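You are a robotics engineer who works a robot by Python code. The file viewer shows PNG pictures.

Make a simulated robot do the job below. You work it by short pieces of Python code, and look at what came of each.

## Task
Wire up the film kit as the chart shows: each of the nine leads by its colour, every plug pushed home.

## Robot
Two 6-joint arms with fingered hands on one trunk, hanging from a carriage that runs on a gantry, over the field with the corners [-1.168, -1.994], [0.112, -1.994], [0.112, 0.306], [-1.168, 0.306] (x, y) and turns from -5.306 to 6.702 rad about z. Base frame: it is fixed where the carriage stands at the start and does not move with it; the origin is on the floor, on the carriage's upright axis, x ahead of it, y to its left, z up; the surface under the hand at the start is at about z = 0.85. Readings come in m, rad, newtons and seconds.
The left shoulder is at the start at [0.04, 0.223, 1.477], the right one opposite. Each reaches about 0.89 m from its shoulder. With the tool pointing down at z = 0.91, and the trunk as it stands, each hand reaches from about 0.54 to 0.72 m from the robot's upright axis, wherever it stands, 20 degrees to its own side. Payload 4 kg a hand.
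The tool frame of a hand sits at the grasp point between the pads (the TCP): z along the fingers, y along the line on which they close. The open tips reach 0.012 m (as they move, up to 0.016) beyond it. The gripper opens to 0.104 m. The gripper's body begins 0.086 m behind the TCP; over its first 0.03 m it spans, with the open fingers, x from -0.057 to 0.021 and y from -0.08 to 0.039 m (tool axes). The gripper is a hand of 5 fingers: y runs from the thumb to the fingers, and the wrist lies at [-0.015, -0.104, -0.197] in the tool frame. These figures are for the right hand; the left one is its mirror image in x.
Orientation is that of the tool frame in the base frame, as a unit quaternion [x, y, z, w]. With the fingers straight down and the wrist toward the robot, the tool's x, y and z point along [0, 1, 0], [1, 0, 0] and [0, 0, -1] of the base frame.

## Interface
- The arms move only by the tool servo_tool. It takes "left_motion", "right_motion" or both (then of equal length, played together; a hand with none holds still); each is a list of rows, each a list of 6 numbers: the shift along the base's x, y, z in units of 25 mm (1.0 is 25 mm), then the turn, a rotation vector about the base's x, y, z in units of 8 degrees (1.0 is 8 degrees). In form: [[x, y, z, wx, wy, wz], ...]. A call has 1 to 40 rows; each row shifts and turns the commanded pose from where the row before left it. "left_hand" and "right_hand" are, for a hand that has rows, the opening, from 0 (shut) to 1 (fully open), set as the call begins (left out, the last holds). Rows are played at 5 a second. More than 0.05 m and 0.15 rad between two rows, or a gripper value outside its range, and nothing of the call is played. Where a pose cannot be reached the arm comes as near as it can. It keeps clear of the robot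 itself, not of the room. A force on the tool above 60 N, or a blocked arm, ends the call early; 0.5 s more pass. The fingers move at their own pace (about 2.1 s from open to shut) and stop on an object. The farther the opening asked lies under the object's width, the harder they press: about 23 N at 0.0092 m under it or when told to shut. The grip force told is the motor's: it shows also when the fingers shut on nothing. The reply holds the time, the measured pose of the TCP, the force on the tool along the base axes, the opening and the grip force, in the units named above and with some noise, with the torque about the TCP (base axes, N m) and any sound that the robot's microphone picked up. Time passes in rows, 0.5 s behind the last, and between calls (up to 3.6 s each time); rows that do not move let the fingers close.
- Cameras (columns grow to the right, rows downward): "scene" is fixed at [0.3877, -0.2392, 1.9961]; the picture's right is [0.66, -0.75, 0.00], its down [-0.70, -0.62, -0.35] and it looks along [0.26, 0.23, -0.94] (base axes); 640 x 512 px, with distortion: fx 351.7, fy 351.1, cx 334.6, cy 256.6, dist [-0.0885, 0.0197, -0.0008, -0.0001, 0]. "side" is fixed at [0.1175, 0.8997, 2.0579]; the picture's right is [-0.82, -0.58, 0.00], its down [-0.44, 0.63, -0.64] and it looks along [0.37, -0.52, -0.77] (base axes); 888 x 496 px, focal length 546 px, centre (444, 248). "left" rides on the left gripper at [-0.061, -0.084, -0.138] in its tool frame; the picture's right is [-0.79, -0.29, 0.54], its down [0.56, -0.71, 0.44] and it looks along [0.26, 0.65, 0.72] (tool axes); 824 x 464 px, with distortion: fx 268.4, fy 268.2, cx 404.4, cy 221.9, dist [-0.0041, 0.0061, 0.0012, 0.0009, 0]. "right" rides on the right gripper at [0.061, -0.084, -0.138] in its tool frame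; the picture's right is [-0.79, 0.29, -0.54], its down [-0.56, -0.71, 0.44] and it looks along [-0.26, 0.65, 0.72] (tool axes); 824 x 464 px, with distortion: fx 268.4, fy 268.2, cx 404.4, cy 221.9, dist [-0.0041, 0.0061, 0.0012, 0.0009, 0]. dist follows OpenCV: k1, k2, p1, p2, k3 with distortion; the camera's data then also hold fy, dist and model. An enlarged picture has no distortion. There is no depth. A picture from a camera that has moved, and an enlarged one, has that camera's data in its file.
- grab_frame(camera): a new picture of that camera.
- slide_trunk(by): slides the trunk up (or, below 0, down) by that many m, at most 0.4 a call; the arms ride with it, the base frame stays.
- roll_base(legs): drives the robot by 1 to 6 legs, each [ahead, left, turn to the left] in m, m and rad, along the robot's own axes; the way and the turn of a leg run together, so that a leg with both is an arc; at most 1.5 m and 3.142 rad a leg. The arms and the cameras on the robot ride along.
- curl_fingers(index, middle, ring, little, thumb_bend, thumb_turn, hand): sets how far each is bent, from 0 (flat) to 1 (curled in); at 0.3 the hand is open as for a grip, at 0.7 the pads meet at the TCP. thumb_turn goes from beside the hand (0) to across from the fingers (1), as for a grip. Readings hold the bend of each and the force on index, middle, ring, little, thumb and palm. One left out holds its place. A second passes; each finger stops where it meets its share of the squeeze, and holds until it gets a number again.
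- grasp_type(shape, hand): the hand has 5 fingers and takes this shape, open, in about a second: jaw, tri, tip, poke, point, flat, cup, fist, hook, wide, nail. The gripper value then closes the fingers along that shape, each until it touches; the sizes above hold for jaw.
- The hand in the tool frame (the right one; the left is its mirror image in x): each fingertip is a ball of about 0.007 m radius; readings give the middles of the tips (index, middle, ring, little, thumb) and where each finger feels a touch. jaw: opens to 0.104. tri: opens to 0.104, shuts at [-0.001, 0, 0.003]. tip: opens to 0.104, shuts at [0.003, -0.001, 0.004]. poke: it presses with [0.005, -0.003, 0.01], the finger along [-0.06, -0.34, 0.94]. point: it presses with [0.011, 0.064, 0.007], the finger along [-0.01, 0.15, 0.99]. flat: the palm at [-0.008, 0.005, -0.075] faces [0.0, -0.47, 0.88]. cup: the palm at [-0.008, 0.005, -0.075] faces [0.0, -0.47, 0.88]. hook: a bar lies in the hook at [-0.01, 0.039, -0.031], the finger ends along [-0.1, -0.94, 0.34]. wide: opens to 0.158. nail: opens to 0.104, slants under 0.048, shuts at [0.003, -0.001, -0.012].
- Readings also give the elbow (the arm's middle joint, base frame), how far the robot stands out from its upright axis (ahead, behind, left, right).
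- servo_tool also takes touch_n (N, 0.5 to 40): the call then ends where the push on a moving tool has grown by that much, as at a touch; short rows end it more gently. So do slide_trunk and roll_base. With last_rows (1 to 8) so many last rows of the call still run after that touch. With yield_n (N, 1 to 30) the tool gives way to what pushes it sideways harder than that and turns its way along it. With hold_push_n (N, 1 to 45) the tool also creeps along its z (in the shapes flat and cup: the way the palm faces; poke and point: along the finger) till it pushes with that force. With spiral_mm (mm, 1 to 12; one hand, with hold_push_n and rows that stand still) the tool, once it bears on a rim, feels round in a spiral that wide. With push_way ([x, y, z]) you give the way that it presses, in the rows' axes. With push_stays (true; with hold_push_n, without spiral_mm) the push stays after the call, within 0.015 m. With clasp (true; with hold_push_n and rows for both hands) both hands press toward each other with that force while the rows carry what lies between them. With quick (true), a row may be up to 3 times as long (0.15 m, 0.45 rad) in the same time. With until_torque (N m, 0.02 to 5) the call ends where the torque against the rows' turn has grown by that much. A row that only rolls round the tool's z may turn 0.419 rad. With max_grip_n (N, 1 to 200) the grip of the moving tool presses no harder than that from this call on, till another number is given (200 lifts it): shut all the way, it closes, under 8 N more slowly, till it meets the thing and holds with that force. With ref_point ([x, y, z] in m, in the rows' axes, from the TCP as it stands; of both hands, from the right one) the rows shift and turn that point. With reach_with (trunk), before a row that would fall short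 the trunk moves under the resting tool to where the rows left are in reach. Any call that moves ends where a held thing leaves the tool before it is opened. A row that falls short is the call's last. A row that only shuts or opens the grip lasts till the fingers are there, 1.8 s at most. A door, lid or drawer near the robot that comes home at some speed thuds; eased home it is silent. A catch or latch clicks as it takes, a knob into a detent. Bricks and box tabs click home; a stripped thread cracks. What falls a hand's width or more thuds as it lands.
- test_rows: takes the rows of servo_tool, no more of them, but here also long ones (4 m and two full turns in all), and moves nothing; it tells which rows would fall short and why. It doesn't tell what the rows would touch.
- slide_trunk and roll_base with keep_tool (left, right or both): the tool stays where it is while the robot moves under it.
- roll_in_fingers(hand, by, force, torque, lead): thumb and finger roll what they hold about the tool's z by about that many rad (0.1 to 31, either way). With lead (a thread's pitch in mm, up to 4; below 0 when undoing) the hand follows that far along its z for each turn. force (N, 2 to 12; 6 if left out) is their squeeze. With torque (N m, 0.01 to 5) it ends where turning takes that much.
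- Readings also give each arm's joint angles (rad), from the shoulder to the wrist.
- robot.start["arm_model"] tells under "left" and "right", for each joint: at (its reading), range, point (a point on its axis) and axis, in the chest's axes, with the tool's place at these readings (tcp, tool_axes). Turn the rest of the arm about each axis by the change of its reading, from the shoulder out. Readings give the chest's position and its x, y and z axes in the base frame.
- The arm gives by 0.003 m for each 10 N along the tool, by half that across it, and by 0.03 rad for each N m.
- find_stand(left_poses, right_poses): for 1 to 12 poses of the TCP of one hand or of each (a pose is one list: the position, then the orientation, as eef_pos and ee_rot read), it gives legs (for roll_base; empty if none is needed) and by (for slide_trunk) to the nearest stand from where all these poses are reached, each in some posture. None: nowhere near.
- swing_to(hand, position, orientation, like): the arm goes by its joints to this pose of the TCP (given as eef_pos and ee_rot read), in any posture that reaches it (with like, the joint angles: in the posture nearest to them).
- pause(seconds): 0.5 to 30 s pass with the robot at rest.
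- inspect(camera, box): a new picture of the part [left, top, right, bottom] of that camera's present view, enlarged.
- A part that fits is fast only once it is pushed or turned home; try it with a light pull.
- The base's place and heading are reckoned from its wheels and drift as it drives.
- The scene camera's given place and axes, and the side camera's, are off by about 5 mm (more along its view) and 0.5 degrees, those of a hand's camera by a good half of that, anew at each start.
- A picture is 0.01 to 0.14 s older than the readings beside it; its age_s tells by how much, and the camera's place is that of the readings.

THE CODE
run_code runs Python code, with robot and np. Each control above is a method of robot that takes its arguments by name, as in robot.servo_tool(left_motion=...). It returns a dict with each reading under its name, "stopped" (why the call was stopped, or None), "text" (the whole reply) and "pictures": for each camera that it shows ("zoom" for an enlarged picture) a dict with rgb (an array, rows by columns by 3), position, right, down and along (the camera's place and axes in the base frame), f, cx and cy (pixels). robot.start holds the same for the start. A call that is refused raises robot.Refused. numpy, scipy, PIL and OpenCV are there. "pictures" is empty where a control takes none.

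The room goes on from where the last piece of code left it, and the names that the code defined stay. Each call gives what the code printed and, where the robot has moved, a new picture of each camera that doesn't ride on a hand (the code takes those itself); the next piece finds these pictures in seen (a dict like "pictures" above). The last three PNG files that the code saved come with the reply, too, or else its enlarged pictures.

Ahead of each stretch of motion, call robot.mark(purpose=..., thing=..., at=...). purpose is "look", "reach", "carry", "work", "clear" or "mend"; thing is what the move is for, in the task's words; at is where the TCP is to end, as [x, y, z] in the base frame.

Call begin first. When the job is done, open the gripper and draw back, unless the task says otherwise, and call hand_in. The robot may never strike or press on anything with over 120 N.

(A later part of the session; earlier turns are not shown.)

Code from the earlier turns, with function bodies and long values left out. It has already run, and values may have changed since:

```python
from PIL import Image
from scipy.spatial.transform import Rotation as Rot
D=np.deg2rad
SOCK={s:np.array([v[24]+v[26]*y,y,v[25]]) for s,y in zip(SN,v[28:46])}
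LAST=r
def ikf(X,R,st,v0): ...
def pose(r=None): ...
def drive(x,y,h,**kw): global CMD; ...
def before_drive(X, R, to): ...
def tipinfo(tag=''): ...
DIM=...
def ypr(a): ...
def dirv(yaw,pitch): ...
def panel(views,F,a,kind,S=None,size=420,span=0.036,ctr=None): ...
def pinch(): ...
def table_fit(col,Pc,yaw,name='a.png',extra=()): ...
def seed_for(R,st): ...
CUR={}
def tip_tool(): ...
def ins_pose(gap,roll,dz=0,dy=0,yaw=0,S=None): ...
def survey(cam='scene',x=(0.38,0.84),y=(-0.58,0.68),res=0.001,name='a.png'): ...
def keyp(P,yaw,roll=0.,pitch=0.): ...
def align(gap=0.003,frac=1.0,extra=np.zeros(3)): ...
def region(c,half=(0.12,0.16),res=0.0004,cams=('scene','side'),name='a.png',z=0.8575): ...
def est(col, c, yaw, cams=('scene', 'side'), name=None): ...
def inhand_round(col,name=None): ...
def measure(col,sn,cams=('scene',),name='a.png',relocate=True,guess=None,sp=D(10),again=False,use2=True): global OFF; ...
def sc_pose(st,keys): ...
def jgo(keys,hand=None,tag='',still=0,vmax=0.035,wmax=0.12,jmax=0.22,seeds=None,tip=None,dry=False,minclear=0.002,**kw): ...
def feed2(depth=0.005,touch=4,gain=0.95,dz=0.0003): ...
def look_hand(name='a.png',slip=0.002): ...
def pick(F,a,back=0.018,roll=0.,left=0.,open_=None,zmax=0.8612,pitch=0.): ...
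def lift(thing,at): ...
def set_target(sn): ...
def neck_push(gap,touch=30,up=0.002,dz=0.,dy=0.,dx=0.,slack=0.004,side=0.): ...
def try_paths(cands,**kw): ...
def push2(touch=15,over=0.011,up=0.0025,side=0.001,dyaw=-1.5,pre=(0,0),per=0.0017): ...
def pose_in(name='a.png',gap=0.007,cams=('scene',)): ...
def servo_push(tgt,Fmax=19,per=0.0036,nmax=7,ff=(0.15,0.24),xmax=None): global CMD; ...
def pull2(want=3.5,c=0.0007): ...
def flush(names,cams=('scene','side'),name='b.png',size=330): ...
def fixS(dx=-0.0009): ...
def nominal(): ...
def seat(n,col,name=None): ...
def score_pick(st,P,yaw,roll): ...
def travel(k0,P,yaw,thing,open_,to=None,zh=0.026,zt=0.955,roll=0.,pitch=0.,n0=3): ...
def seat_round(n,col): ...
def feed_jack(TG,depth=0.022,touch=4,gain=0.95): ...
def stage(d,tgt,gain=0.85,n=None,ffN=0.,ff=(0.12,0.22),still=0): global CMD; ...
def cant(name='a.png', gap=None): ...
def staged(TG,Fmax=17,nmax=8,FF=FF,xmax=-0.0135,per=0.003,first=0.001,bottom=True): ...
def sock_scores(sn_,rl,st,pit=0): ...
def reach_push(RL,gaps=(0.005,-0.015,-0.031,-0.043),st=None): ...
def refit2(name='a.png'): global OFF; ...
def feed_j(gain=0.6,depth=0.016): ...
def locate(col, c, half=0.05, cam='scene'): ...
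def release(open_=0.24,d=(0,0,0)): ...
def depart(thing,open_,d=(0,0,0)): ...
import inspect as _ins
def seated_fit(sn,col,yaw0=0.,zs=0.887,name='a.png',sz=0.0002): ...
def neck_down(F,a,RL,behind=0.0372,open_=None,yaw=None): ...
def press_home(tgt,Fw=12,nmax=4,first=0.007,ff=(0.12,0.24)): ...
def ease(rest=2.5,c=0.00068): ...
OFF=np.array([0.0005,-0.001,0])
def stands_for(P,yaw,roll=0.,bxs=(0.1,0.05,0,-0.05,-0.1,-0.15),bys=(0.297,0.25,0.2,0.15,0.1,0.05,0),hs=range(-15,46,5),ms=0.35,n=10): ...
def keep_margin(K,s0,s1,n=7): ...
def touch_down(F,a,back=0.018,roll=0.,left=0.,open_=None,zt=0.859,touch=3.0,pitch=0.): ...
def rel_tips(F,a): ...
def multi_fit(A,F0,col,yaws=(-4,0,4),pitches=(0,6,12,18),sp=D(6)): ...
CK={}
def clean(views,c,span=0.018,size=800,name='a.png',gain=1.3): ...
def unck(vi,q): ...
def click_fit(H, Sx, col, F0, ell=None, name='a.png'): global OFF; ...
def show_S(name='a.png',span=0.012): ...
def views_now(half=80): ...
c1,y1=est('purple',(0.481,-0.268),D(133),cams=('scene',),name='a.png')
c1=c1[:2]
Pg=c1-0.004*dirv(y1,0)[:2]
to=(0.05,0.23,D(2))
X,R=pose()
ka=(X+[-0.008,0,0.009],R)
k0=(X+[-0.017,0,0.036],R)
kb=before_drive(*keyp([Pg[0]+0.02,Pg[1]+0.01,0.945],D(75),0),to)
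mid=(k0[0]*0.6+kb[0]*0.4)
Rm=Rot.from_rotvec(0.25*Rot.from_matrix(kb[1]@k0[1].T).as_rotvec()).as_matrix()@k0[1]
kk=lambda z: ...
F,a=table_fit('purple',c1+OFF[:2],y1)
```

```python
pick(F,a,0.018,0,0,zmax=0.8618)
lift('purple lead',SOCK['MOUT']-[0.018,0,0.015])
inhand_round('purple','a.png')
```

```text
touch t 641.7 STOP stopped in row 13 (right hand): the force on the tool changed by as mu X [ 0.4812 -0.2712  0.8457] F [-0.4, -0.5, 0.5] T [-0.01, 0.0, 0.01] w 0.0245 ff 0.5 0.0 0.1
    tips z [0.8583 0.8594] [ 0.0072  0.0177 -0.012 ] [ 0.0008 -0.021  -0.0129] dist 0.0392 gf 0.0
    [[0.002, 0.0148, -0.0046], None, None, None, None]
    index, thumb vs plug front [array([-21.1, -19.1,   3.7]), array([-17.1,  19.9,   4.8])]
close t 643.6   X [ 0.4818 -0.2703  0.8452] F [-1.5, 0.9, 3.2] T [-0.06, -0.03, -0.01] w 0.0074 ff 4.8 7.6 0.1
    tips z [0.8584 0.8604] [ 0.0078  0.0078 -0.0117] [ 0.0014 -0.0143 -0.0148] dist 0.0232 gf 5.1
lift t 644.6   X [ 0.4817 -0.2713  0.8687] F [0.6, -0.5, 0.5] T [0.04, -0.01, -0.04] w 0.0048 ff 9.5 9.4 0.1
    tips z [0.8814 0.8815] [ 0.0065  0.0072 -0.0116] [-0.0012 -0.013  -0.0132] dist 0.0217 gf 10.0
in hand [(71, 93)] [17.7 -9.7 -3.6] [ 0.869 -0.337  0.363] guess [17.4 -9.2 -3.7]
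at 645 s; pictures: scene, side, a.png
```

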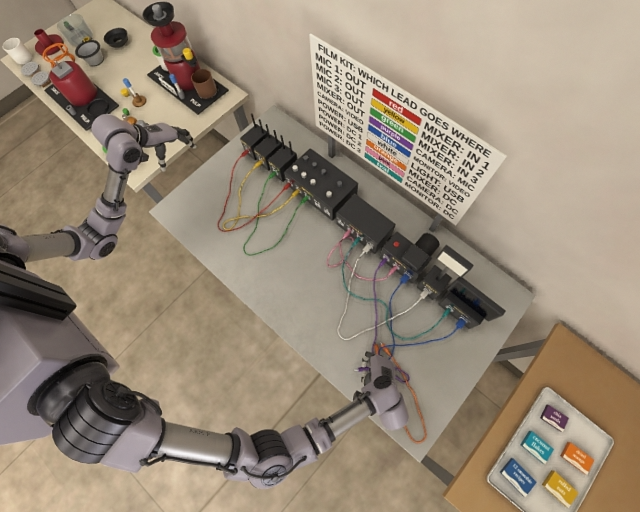

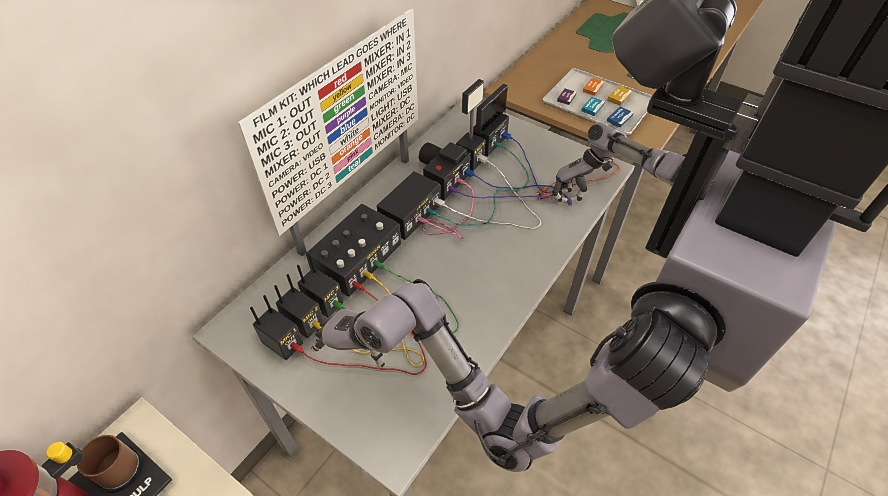

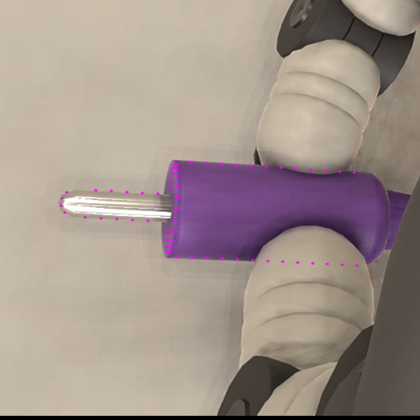

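```python
set_target('MOUT'); RL=D(15); to=(0.1,0.297,D(32))
kb=before_drive(*keyp([0.665,0.15,0.94],D(45),D(8)),to); print(np.round(kb[0],3))
jgo([keyp([0.485,-0.25,0.92],D(110),0),kb],tip=tip_tool(),tag='carry',vmax=0.04,wmax=0.13)
drive(*to); tipinfo()
T=survey('scene',x=(0.38,0.84),y=(-0.58,0.3),res=0.0007,name='b.png')
```

```text
[ 0.458 -0.188  0.927]
  path {'n': 19, 'margin': 0.48, 'min_q6': 0.77, 'max_q2': 0.87, 'elbow_z': 1.076, 'end': [-0.15, 0.29, 1.9, -0.2, -1.53, 1.81]} clear ((0.251, 4, 3, 0), 0.037)
carry t 649.0   X [ 0.4586 -0.1883  0.9255] F [0.5, 0.2, -0.3] T [0.0, -0.02, 0.01] w 0.0048 ff 10.6 10.3 0.1
    err mm [ 0.1 -0.6 -1.1] deg [ 0.  -0.3  0.2]
leg [0.072 0.052] 0.535 max x,y [0.1   0.297]
drive t 651.0   X [0.6658 0.1461 0.9256] F [-0.6, 0.5, -0.5] T [0.01, -0.01, -0.02] w 0.0053 ff 10.1 10.0 0.1
   stand [0.1, 0.2994, 0.552]
    tips z [0.9369 0.9417] [ 0.0065  0.0072 -0.0116] [ 0.0001 -0.0139 -0.0143] dist 0.0222 gf 9.8
at 651 s; pictures: scene, side, b.png
```

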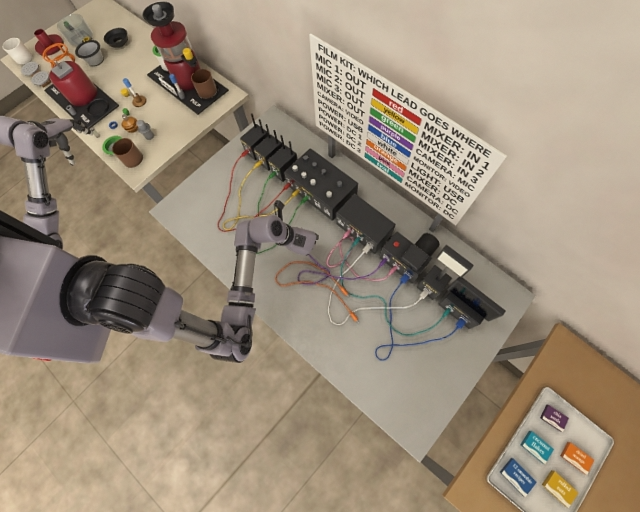

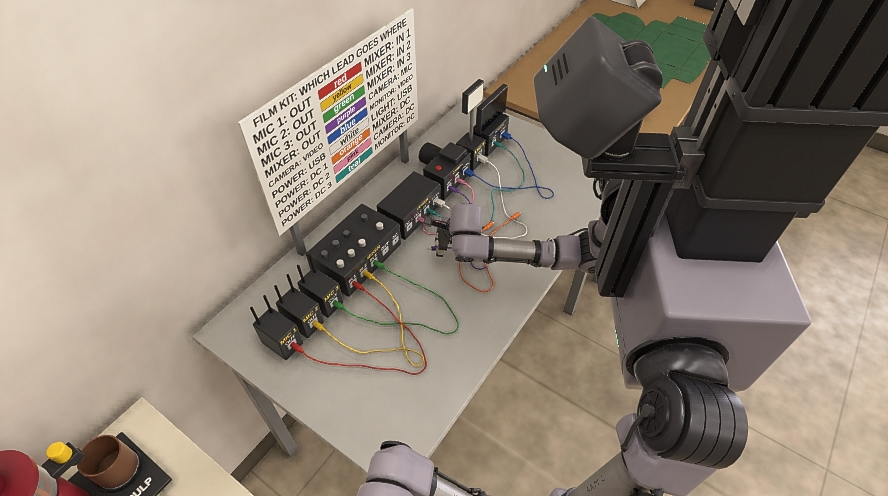

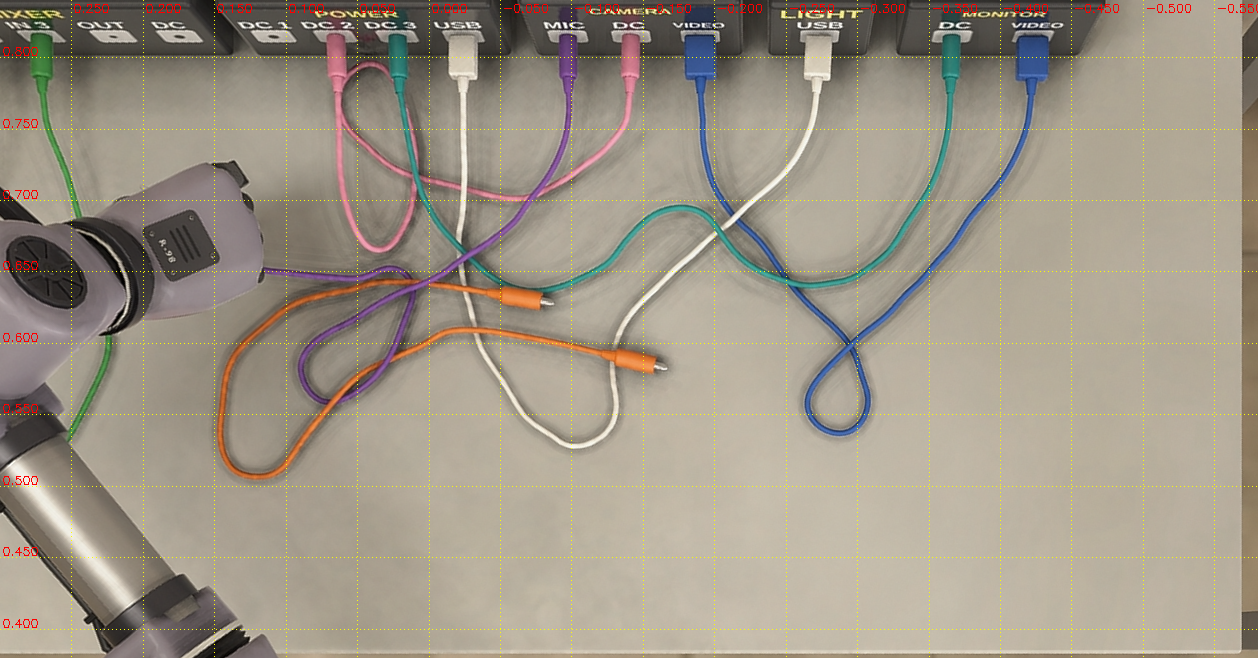

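```python
inhand_round('purple'); set_target('MOUT'); OFF=np.array([0.001,0.0,0]); set_target('MOUT'); CUR['S'][2]=0.888; CUR['zs']=0.888
print(ypr(pose()[1]@CUR['a']))
jgo([ins_pose(0.04,RL,0.025),ins_pose(0.024,RL,0.001)],still=1,tip=tip_tool(),tag='front',vmax=0.03)
tipinfo(); F,a,S=measure('purple','MOUT'); clean(CUR['views'],F+0.003*a,name='b.png'); show_S('c.png')
```

```text
in hand [(77, 91)] [18.7 -8.9 -4.9] [ 0.905 -0.278  0.321] guess [18.4 -9.  -4.6]
[45.9  1.6]
  path {'n': 10, 'margin': 0.24, 'min_q6': 1.52, 'max_q2': 0.3, 'elbow_z': 1.069, 'end': [0.35, 0.13, 1.2, -0.27, -1.67, 2.47]} clear ((0.02, 9, 12, 0), 0.036)
front t 653.5   X [0.7478 0.2059 0.8791] F [0.4, -0.4, 0.1] T [-0.01, 0.0, 0.02] w 0.0052 ff 10.9 11.2 0.1
    err mm [ 1.2 -0.8  1.7] deg [-0.2  0.  -0.1]
    tips z [0.8892 0.895 ] [ 0.0065  0.0072 -0.0116] [ 0.0014 -0.0132 -0.0126] dist 0.0211 gf 10.5
   sockets seen [('MOUT', [0.3, -1.0])]
   tip-S [-22.7  -1.3   1.7] yaw,pitch [-2.3  0.2] [(67, 81), ('second view', np.float64(0.5), 47.8, 18.6)] F tool [19.2 -8.  -4.4] a [ 0.919 -0.243  0.31 ] S [0.8028 0.2062 0.8885]
at 654 s; pictures: scene, side, a.png, b.png, c.png
```

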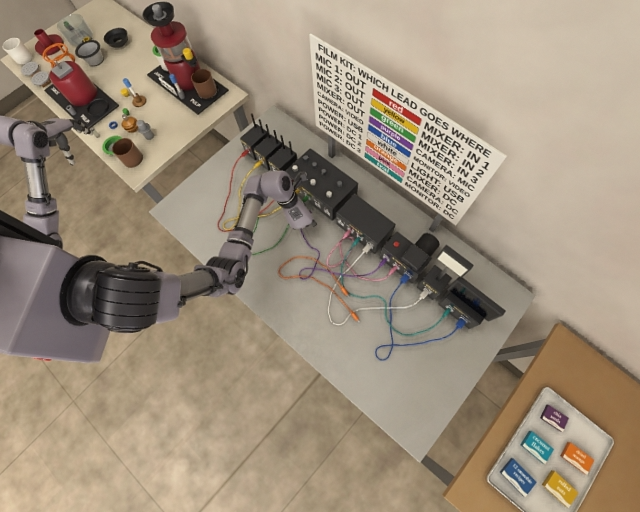

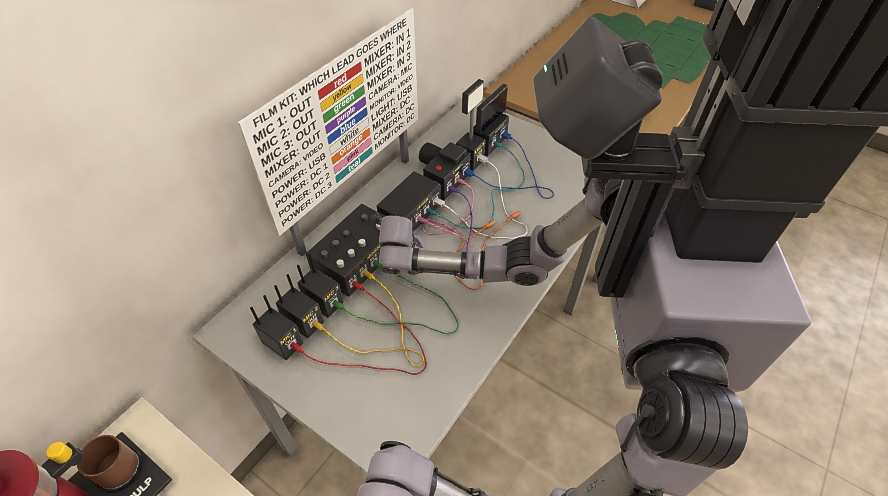

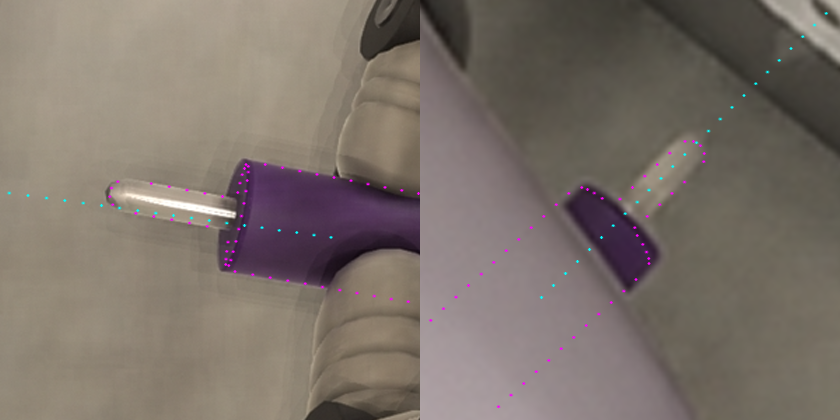

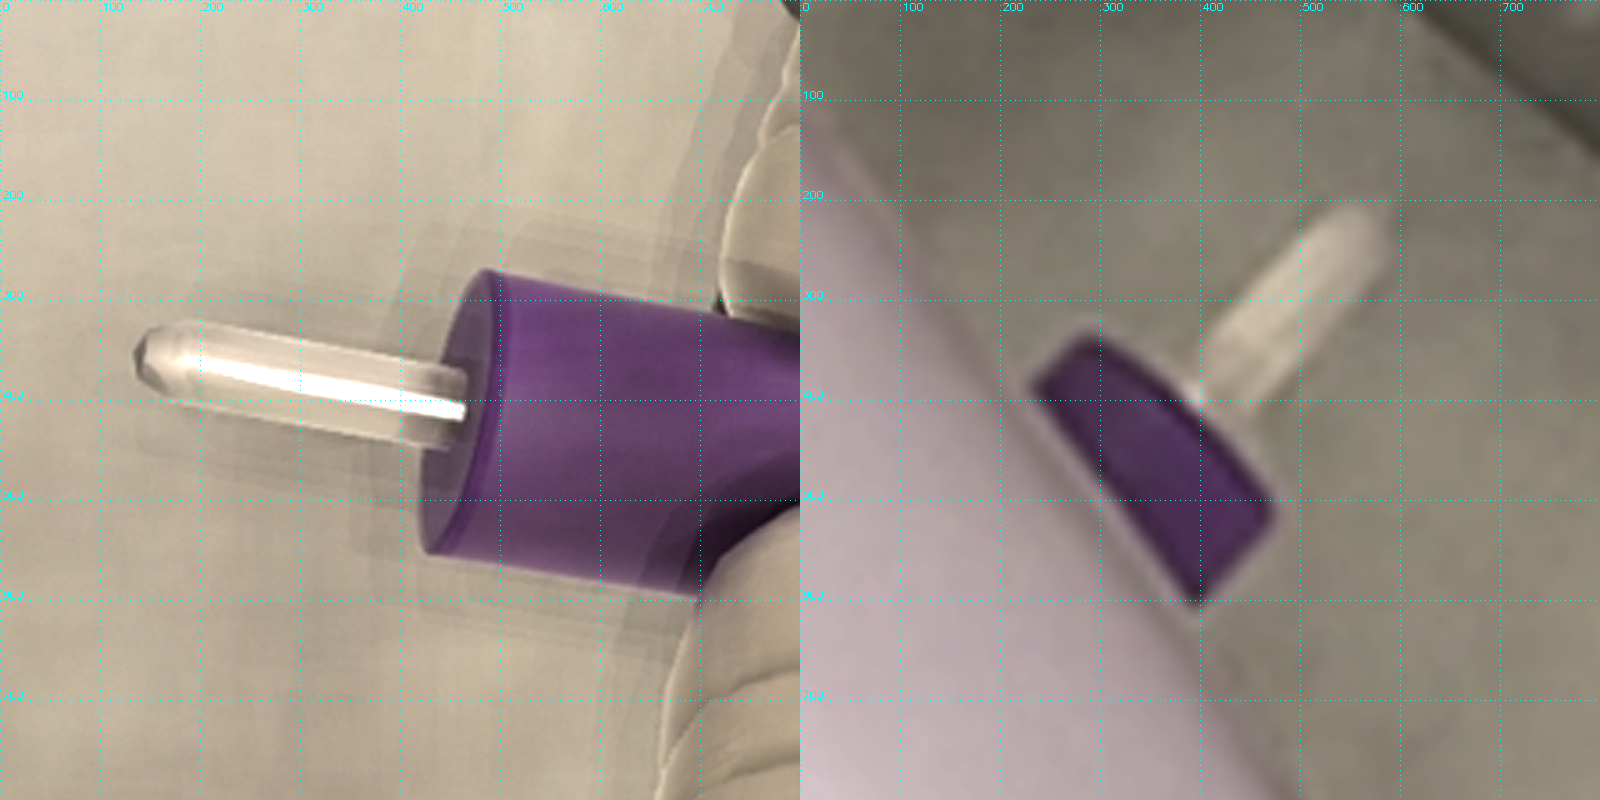

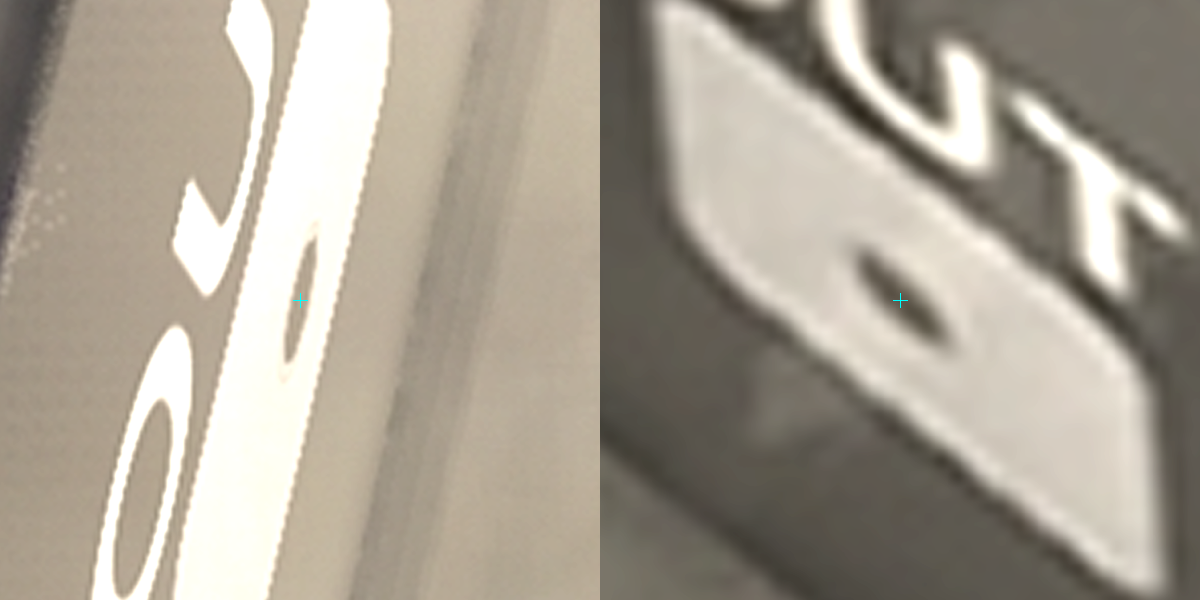

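```python
F,a,S=click_fit([(486,269),(430,554),(135,356)],[(287,327),(478,520),(573,210)],'purple',F,ell=0.19)
```

```text
res [ 0.8 -0.1 -1.2  0.2 -1.5 -0.7  0.6 -1.3  1.4  0.8  0.2  0.2  0.8 -1. ] 
   tip-S [-21.6  -0.8   2.9] yaw,pitch [-0.2  7.2] F tool [20.3 -9.7 -7.2] S [0.8023 0.2069 0.8923] pinch-F [-18.3  -1.3  -1.4]
at 654 s; pictures: a.png
```

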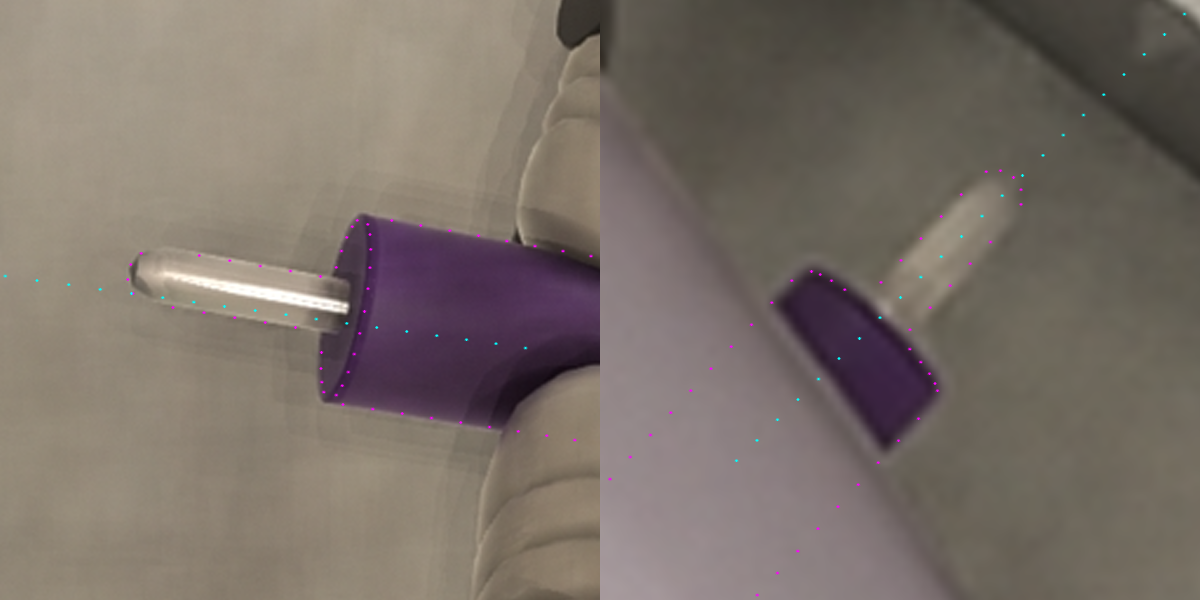

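```python
DIM['mini'].update(rb=0.00623,rp=0.00177,lp=0.0146)
X,R=pose(); CK['views']=CK['views']; CUR['S']=np.array([0.8028,0.2062,0.8885])
F,a,S=click_fit([(486,269),(430,554),(135,356)],[(287,327),(478,520),(573,210)],'purple',X+R@np.array([19.2,-8,-4.4])/1000,ell=0.19)
reach_push(RL)
align(0.0045)
V=views_now(); X,R=pose()
Image.fromarray(panel(V,X+R@CUR['F'],R@CUR['a'],'mini',CUR['S'],size=750,span=0.018,ctr=CUR['S']-[0.011,0,0])).save('a.png')
```

```text
res [ 1.1 -0.1 -2.1 -0.1 -0.9 -0.7  0.5 -2.7  0.9  1.   0.1  0.   0.2 -0.3] 
   tip-S [-21.8  -0.9   3. ] yaw,pitch [-0.2  7.4] F tool [19.6 -8.4 -5. ] S [0.8026 0.2064 0.8898] pinch-F [-18.   -0.9   1.2]
0.005 0.29 [ 0.49  0.16  1.01 -0.2  -1.71  2.41]
-0.015 0.35 [ 0.57  0.17  0.88 -0.19 -1.66  2.4 ]
-0.031 0.41 [ 0.64  0.18  0.76 -0.2  -1.6   2.4 ]
-0.043 0.37 [ 0.7   0.18  0.67 -0.2  -1.56  2.4 ]
align t 655.6   X [0.763  0.2063 0.8794] F [0.0, -0.8, 1.0] T [-0.03, -0.01, 0.01] w 0.0053 ff 10.8 9.9 0.1
    err mm [ 0.1 -0.8 -0.1] deg [-0.1  0.1 -0.2]
    tip-S by reading [-5.1 -0.4 -1.1]
at 656 s; pictures: scene, side, a.png
```

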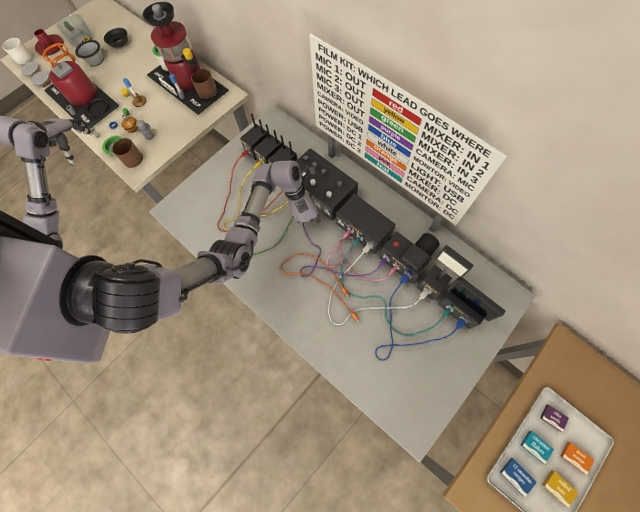

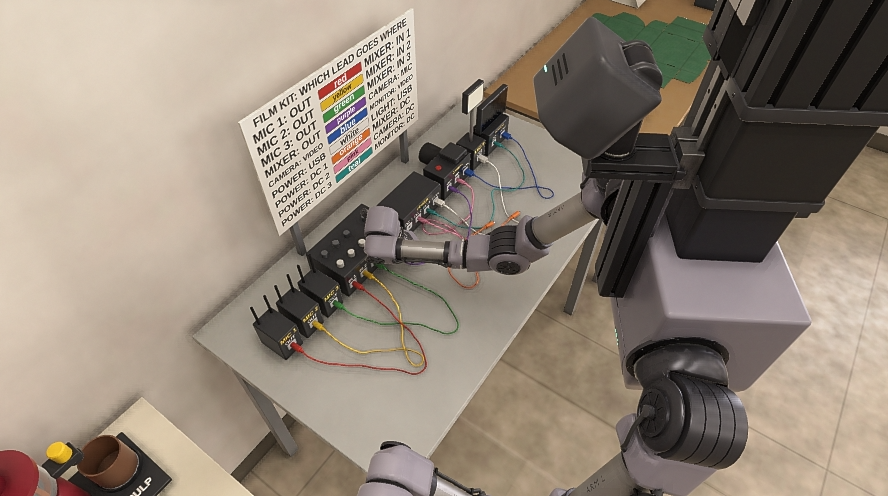

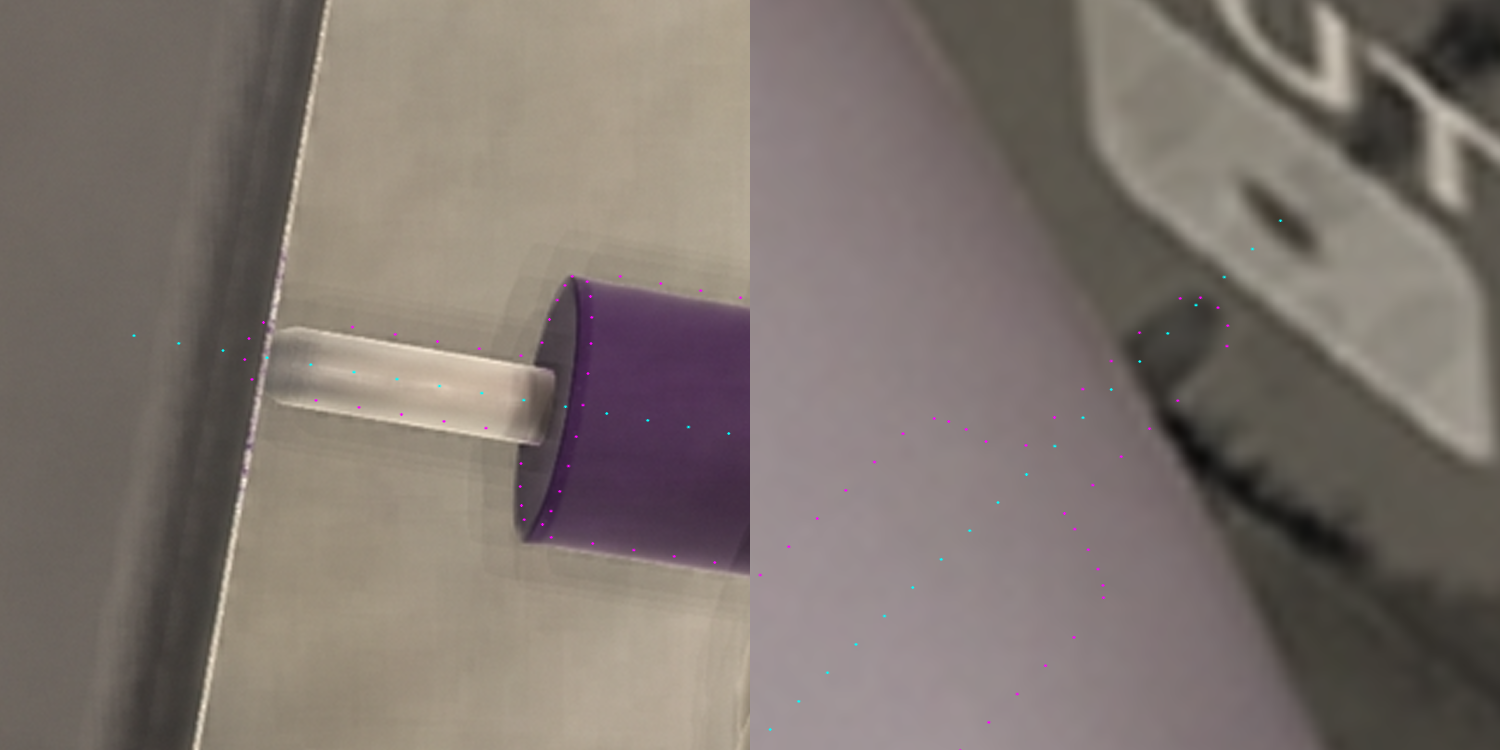

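```python
X,R=pose(); CUR['F']=CUR['F']+R.T@np.array([0,0.0005,0])
robot.mark(purpose='work',thing='purple lead',at=[float(x) for x in np.round(pose()[0]+[0.02,0,0],3)])
TG=nominal(); print(TG)
e=feed2(depth=0.007,touch=3,dz=-0.0003)
print(np.round((pinch()-CUR['S'])*1000,1),LAST.get('right_touch'))
V=views_now(); X,R=pose()
Image.fromarray(panel(V,X+R@CUR['F'],R@CUR['a'],'mini',CUR['S'],size=750,span=0.018,ctr=CUR['S']-[0.009,0,0])).save('a.png')
```

```text
[-1.40903055  3.54803464]
feed t 658.4 STOP stopped in row 11 (right hand): the force on the tool changed by as mu X [0.7746 0.2061 0.8804] F [2.7, -0.6, -0.1] T [-0.01, 0.01, 0.01] w 0.0045 ff 14.8 15.0 0.1
    tip-S by reading [ 6.4 -0.1  0. ]
[-26.9  -1.9   4.2] [[0.0043, 0.0033, -0.0094], None, None, None, [0.0018, -0.0076, -0.0114]]
at 658 s; pictures: scene, side, a.png
```

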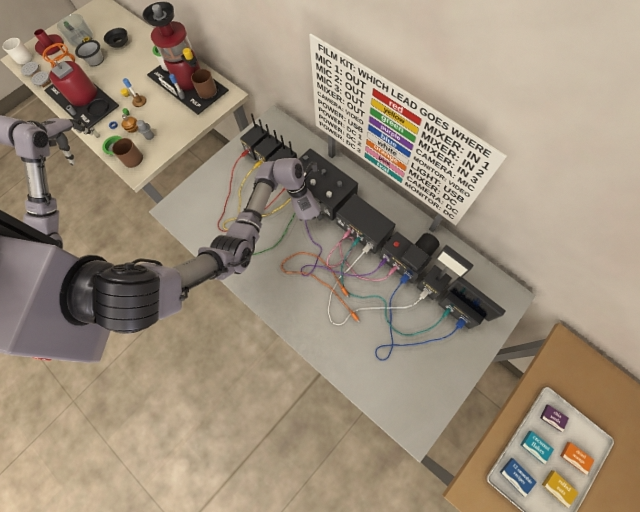

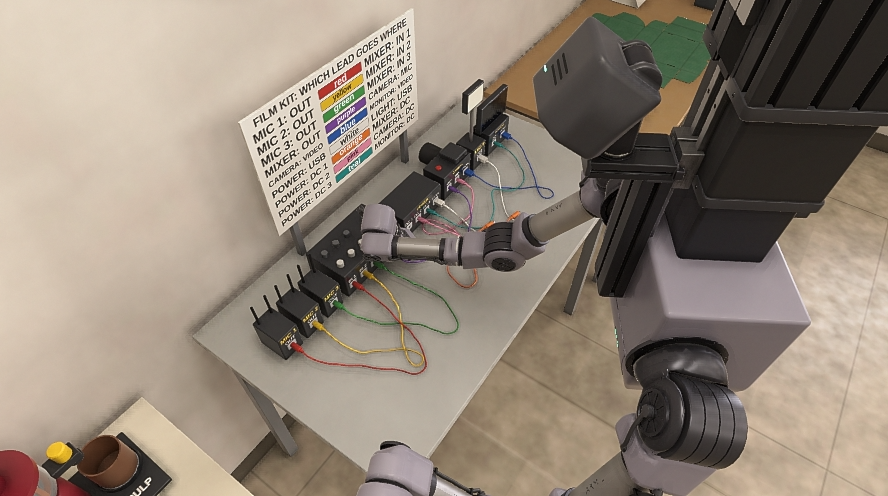

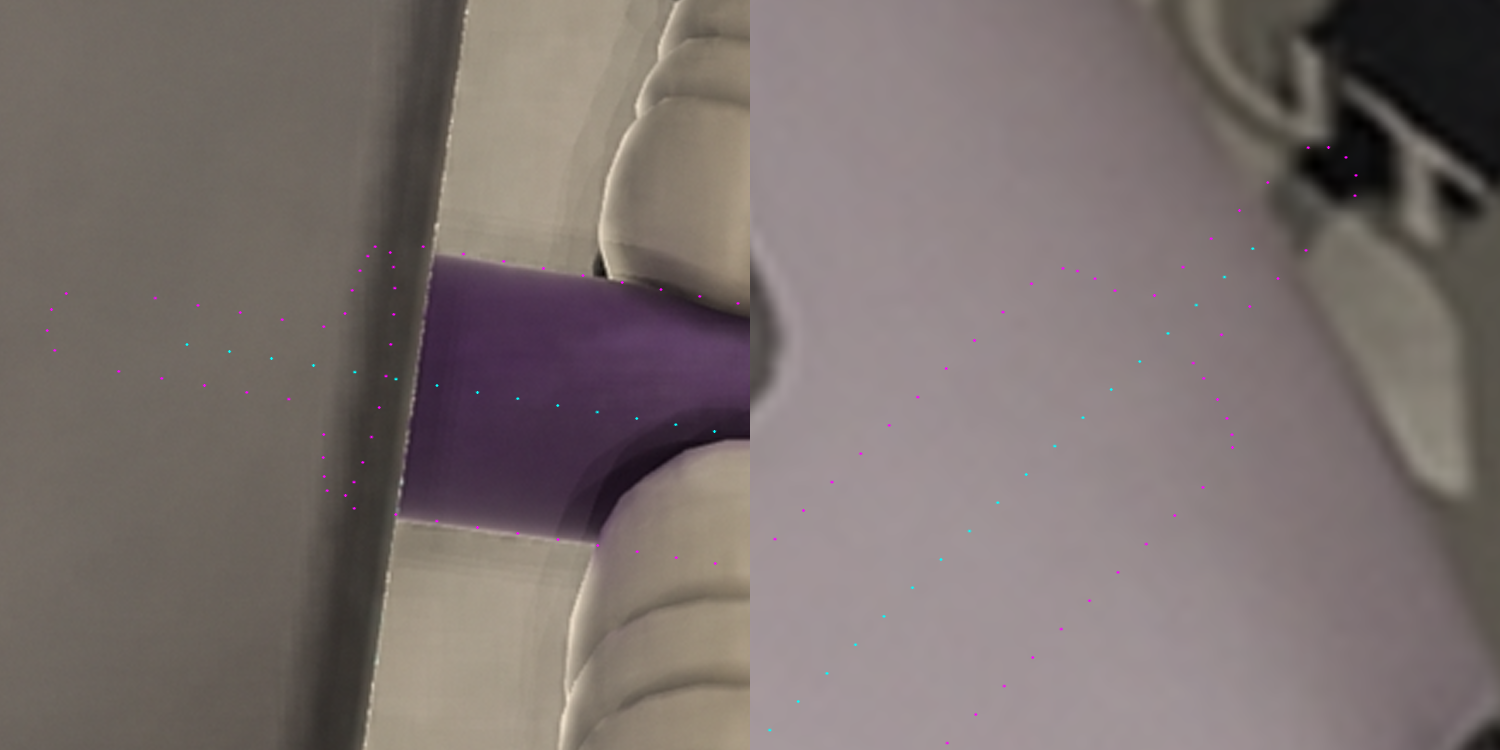

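```python
ok=staged(TG+[-0.2,0.3],FF=(0.12,0.3),first=0.005,xmax=-0.0145,nmax=7,Fmax=16); print(ok,LAST.get('right_touch'))
```

```text
t 659.5 F [-3.9, -1.4, -0.6] pinch-S [-25.   -1.    4.1]  
    t 660.4 F [-7.4, -1.0, -1.0] pinch-S [-22.9  -0.3   3.4]  
    t 661.1 F [-9.2, 0.0, -2.0] pinch-S [-21.6  -0.8   4.4]  
    t 661.8 F [-10.6, 0.1, -2.6] pinch-S [-21.6  -1.6   5.8]  
    t 662.4 F [-10.9, 0.7, 2.6] pinch-S [-17.6  -2.2   4.6] snap 
    t 663.0 F [-17.0, -1.4, 3.5] pinch-S [-17.   -1.7   4.2]  
True [[0.0035, 0.0029, -0.0105], None, None, None, [0.001, -0.0065, -0.011]]
at 663 s; pictures: scene, side
```

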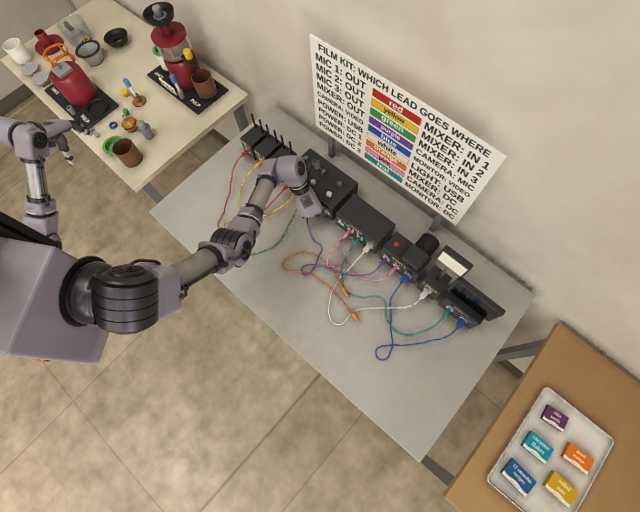

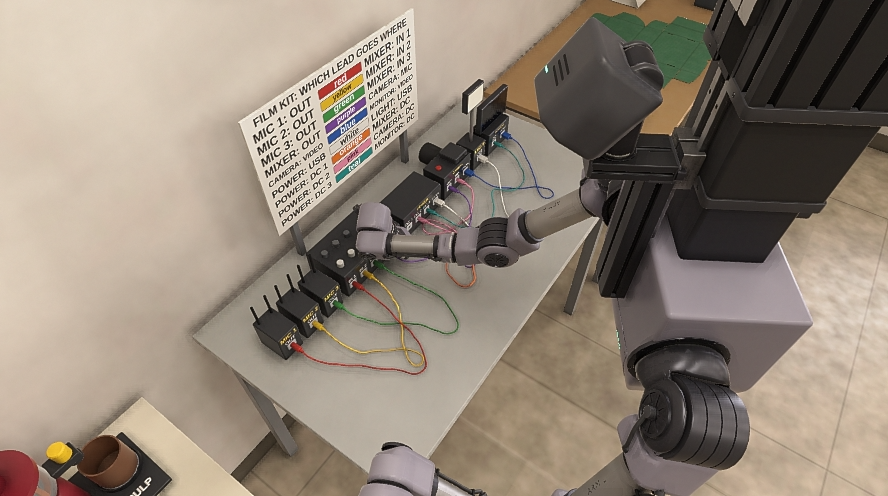

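```python
pull2(2.0,c=0.00066); print(np.round((pinch()-CUR['S'])*1000,1))
T=region((0.6,-0.06),half=(0.1,0.14),res=0.0003,name='a.png',cams=('scene',))
T=survey('scene',x=(0.38,0.84),y=(-0.35,0.3),res=0.0006,name='b.png')
```

```text
pull t 664.3   X [0.7834 0.2066 0.8799] F [1.4, 2.8, -1.4] T [-0.04, 0.02, 0.09] w 0.0038 ff 21.6 24.7 0.1
    moved [-1.7 -0.6 -0.4] mean F [2.27, 2.47, -1.62]
[-17.1  -1.1   3.7]
at 664 s; pictures: scene, side, a.png, b.png
```

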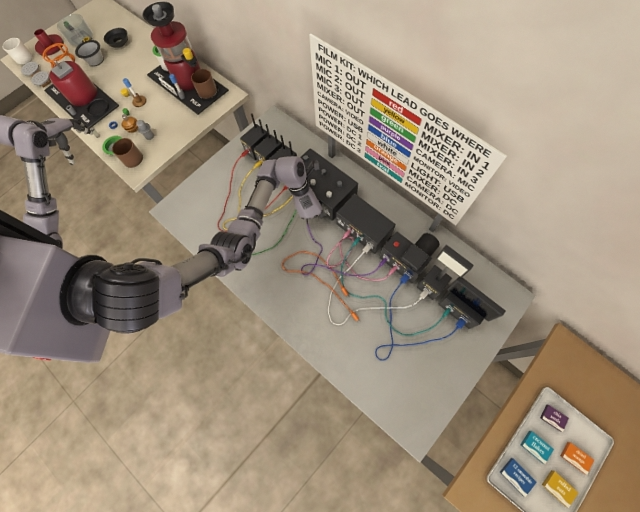

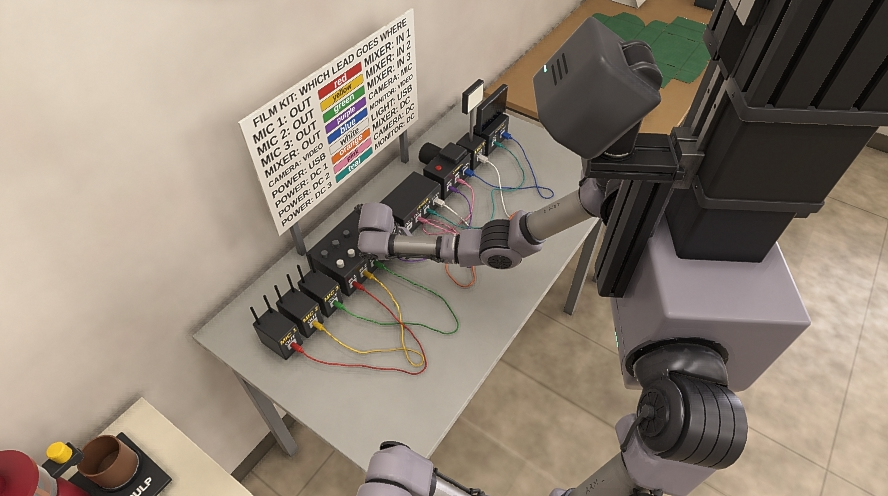

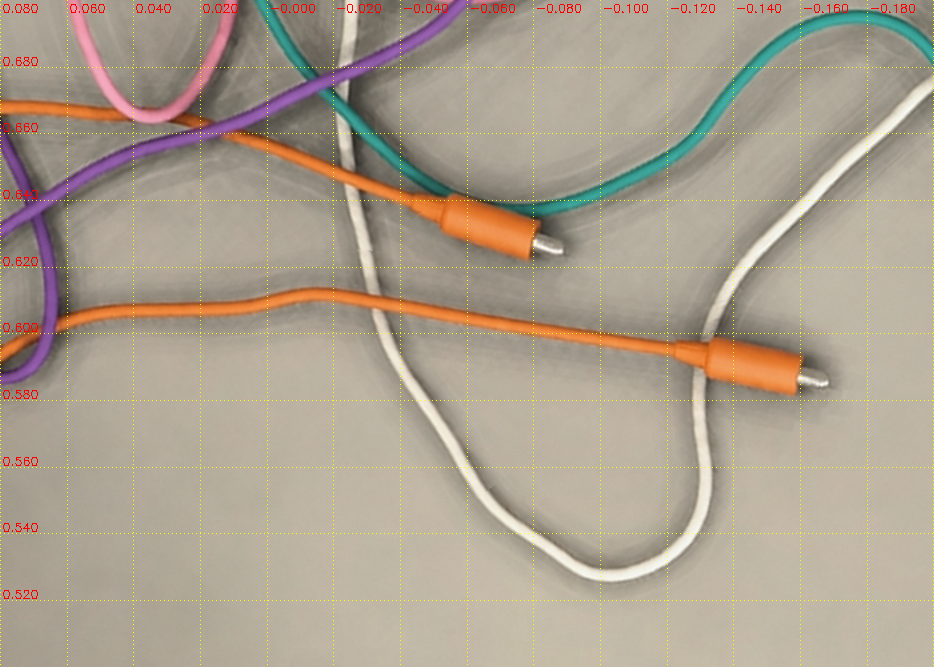

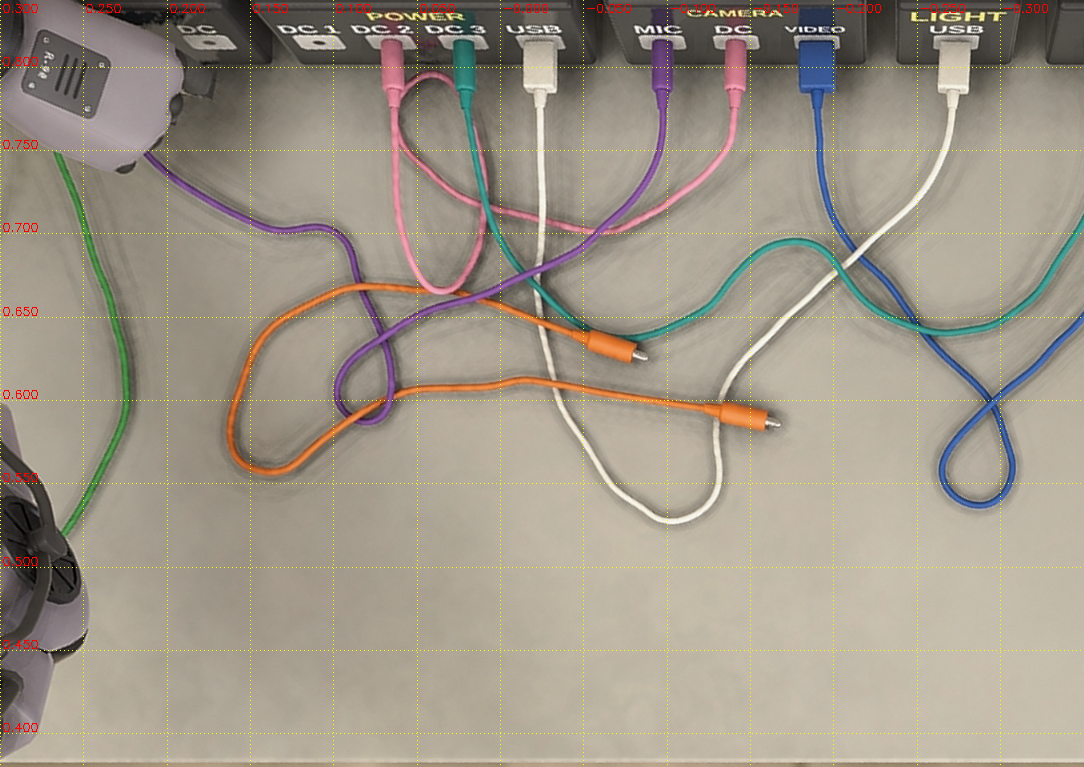

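```python
print(locate('orange',(0.59,-0.146),half=0.03),locate('orange',(0.631,-0.067),half=0.03))
cb,yb=est('orange',(0.590,-0.146),D(-100),cams=('scene',)); ca,ya=est('orange',(0.631,-0.067),D(-107),cams=('scene',),name='a.png')
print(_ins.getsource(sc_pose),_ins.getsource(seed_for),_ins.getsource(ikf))
print([ (j['range']) for j in robot.start['arm_model']['right']['joints']] if 'joints' in robot.start['arm_model']['right'] else robot.start['arm_model']['right'])
```

```text
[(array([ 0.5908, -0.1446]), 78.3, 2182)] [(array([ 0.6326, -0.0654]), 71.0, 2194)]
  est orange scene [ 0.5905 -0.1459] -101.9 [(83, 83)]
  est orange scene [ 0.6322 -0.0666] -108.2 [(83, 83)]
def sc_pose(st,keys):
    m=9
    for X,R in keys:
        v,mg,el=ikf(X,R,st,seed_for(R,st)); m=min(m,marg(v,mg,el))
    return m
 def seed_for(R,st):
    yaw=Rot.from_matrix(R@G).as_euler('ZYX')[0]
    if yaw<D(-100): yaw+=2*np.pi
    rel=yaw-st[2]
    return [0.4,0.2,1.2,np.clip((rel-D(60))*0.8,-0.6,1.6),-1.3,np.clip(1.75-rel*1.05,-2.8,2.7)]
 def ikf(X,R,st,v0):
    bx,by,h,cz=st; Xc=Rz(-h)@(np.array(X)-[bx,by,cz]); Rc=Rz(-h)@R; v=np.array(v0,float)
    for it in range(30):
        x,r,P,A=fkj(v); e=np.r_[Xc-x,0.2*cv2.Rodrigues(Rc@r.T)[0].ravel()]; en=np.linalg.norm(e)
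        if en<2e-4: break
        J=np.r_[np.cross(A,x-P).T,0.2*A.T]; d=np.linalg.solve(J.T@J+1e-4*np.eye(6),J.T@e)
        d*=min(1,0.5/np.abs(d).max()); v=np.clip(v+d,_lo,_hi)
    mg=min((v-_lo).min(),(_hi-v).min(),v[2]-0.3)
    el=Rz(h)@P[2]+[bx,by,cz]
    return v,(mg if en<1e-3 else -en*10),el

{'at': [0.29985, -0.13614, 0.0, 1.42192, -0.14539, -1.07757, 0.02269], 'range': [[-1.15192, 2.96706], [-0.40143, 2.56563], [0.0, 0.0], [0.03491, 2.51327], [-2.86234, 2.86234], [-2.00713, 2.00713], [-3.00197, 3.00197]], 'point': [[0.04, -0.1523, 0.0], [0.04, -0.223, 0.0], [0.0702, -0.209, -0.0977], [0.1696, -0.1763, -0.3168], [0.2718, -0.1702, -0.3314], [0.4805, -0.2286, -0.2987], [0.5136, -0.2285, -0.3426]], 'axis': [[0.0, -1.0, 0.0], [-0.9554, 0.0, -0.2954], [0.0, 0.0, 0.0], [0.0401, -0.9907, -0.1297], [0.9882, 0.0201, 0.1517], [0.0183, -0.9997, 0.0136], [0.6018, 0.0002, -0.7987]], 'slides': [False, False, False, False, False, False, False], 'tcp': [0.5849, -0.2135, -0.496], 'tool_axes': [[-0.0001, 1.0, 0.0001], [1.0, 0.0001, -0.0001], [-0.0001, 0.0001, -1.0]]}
at 664 s; pictures: a.png
```

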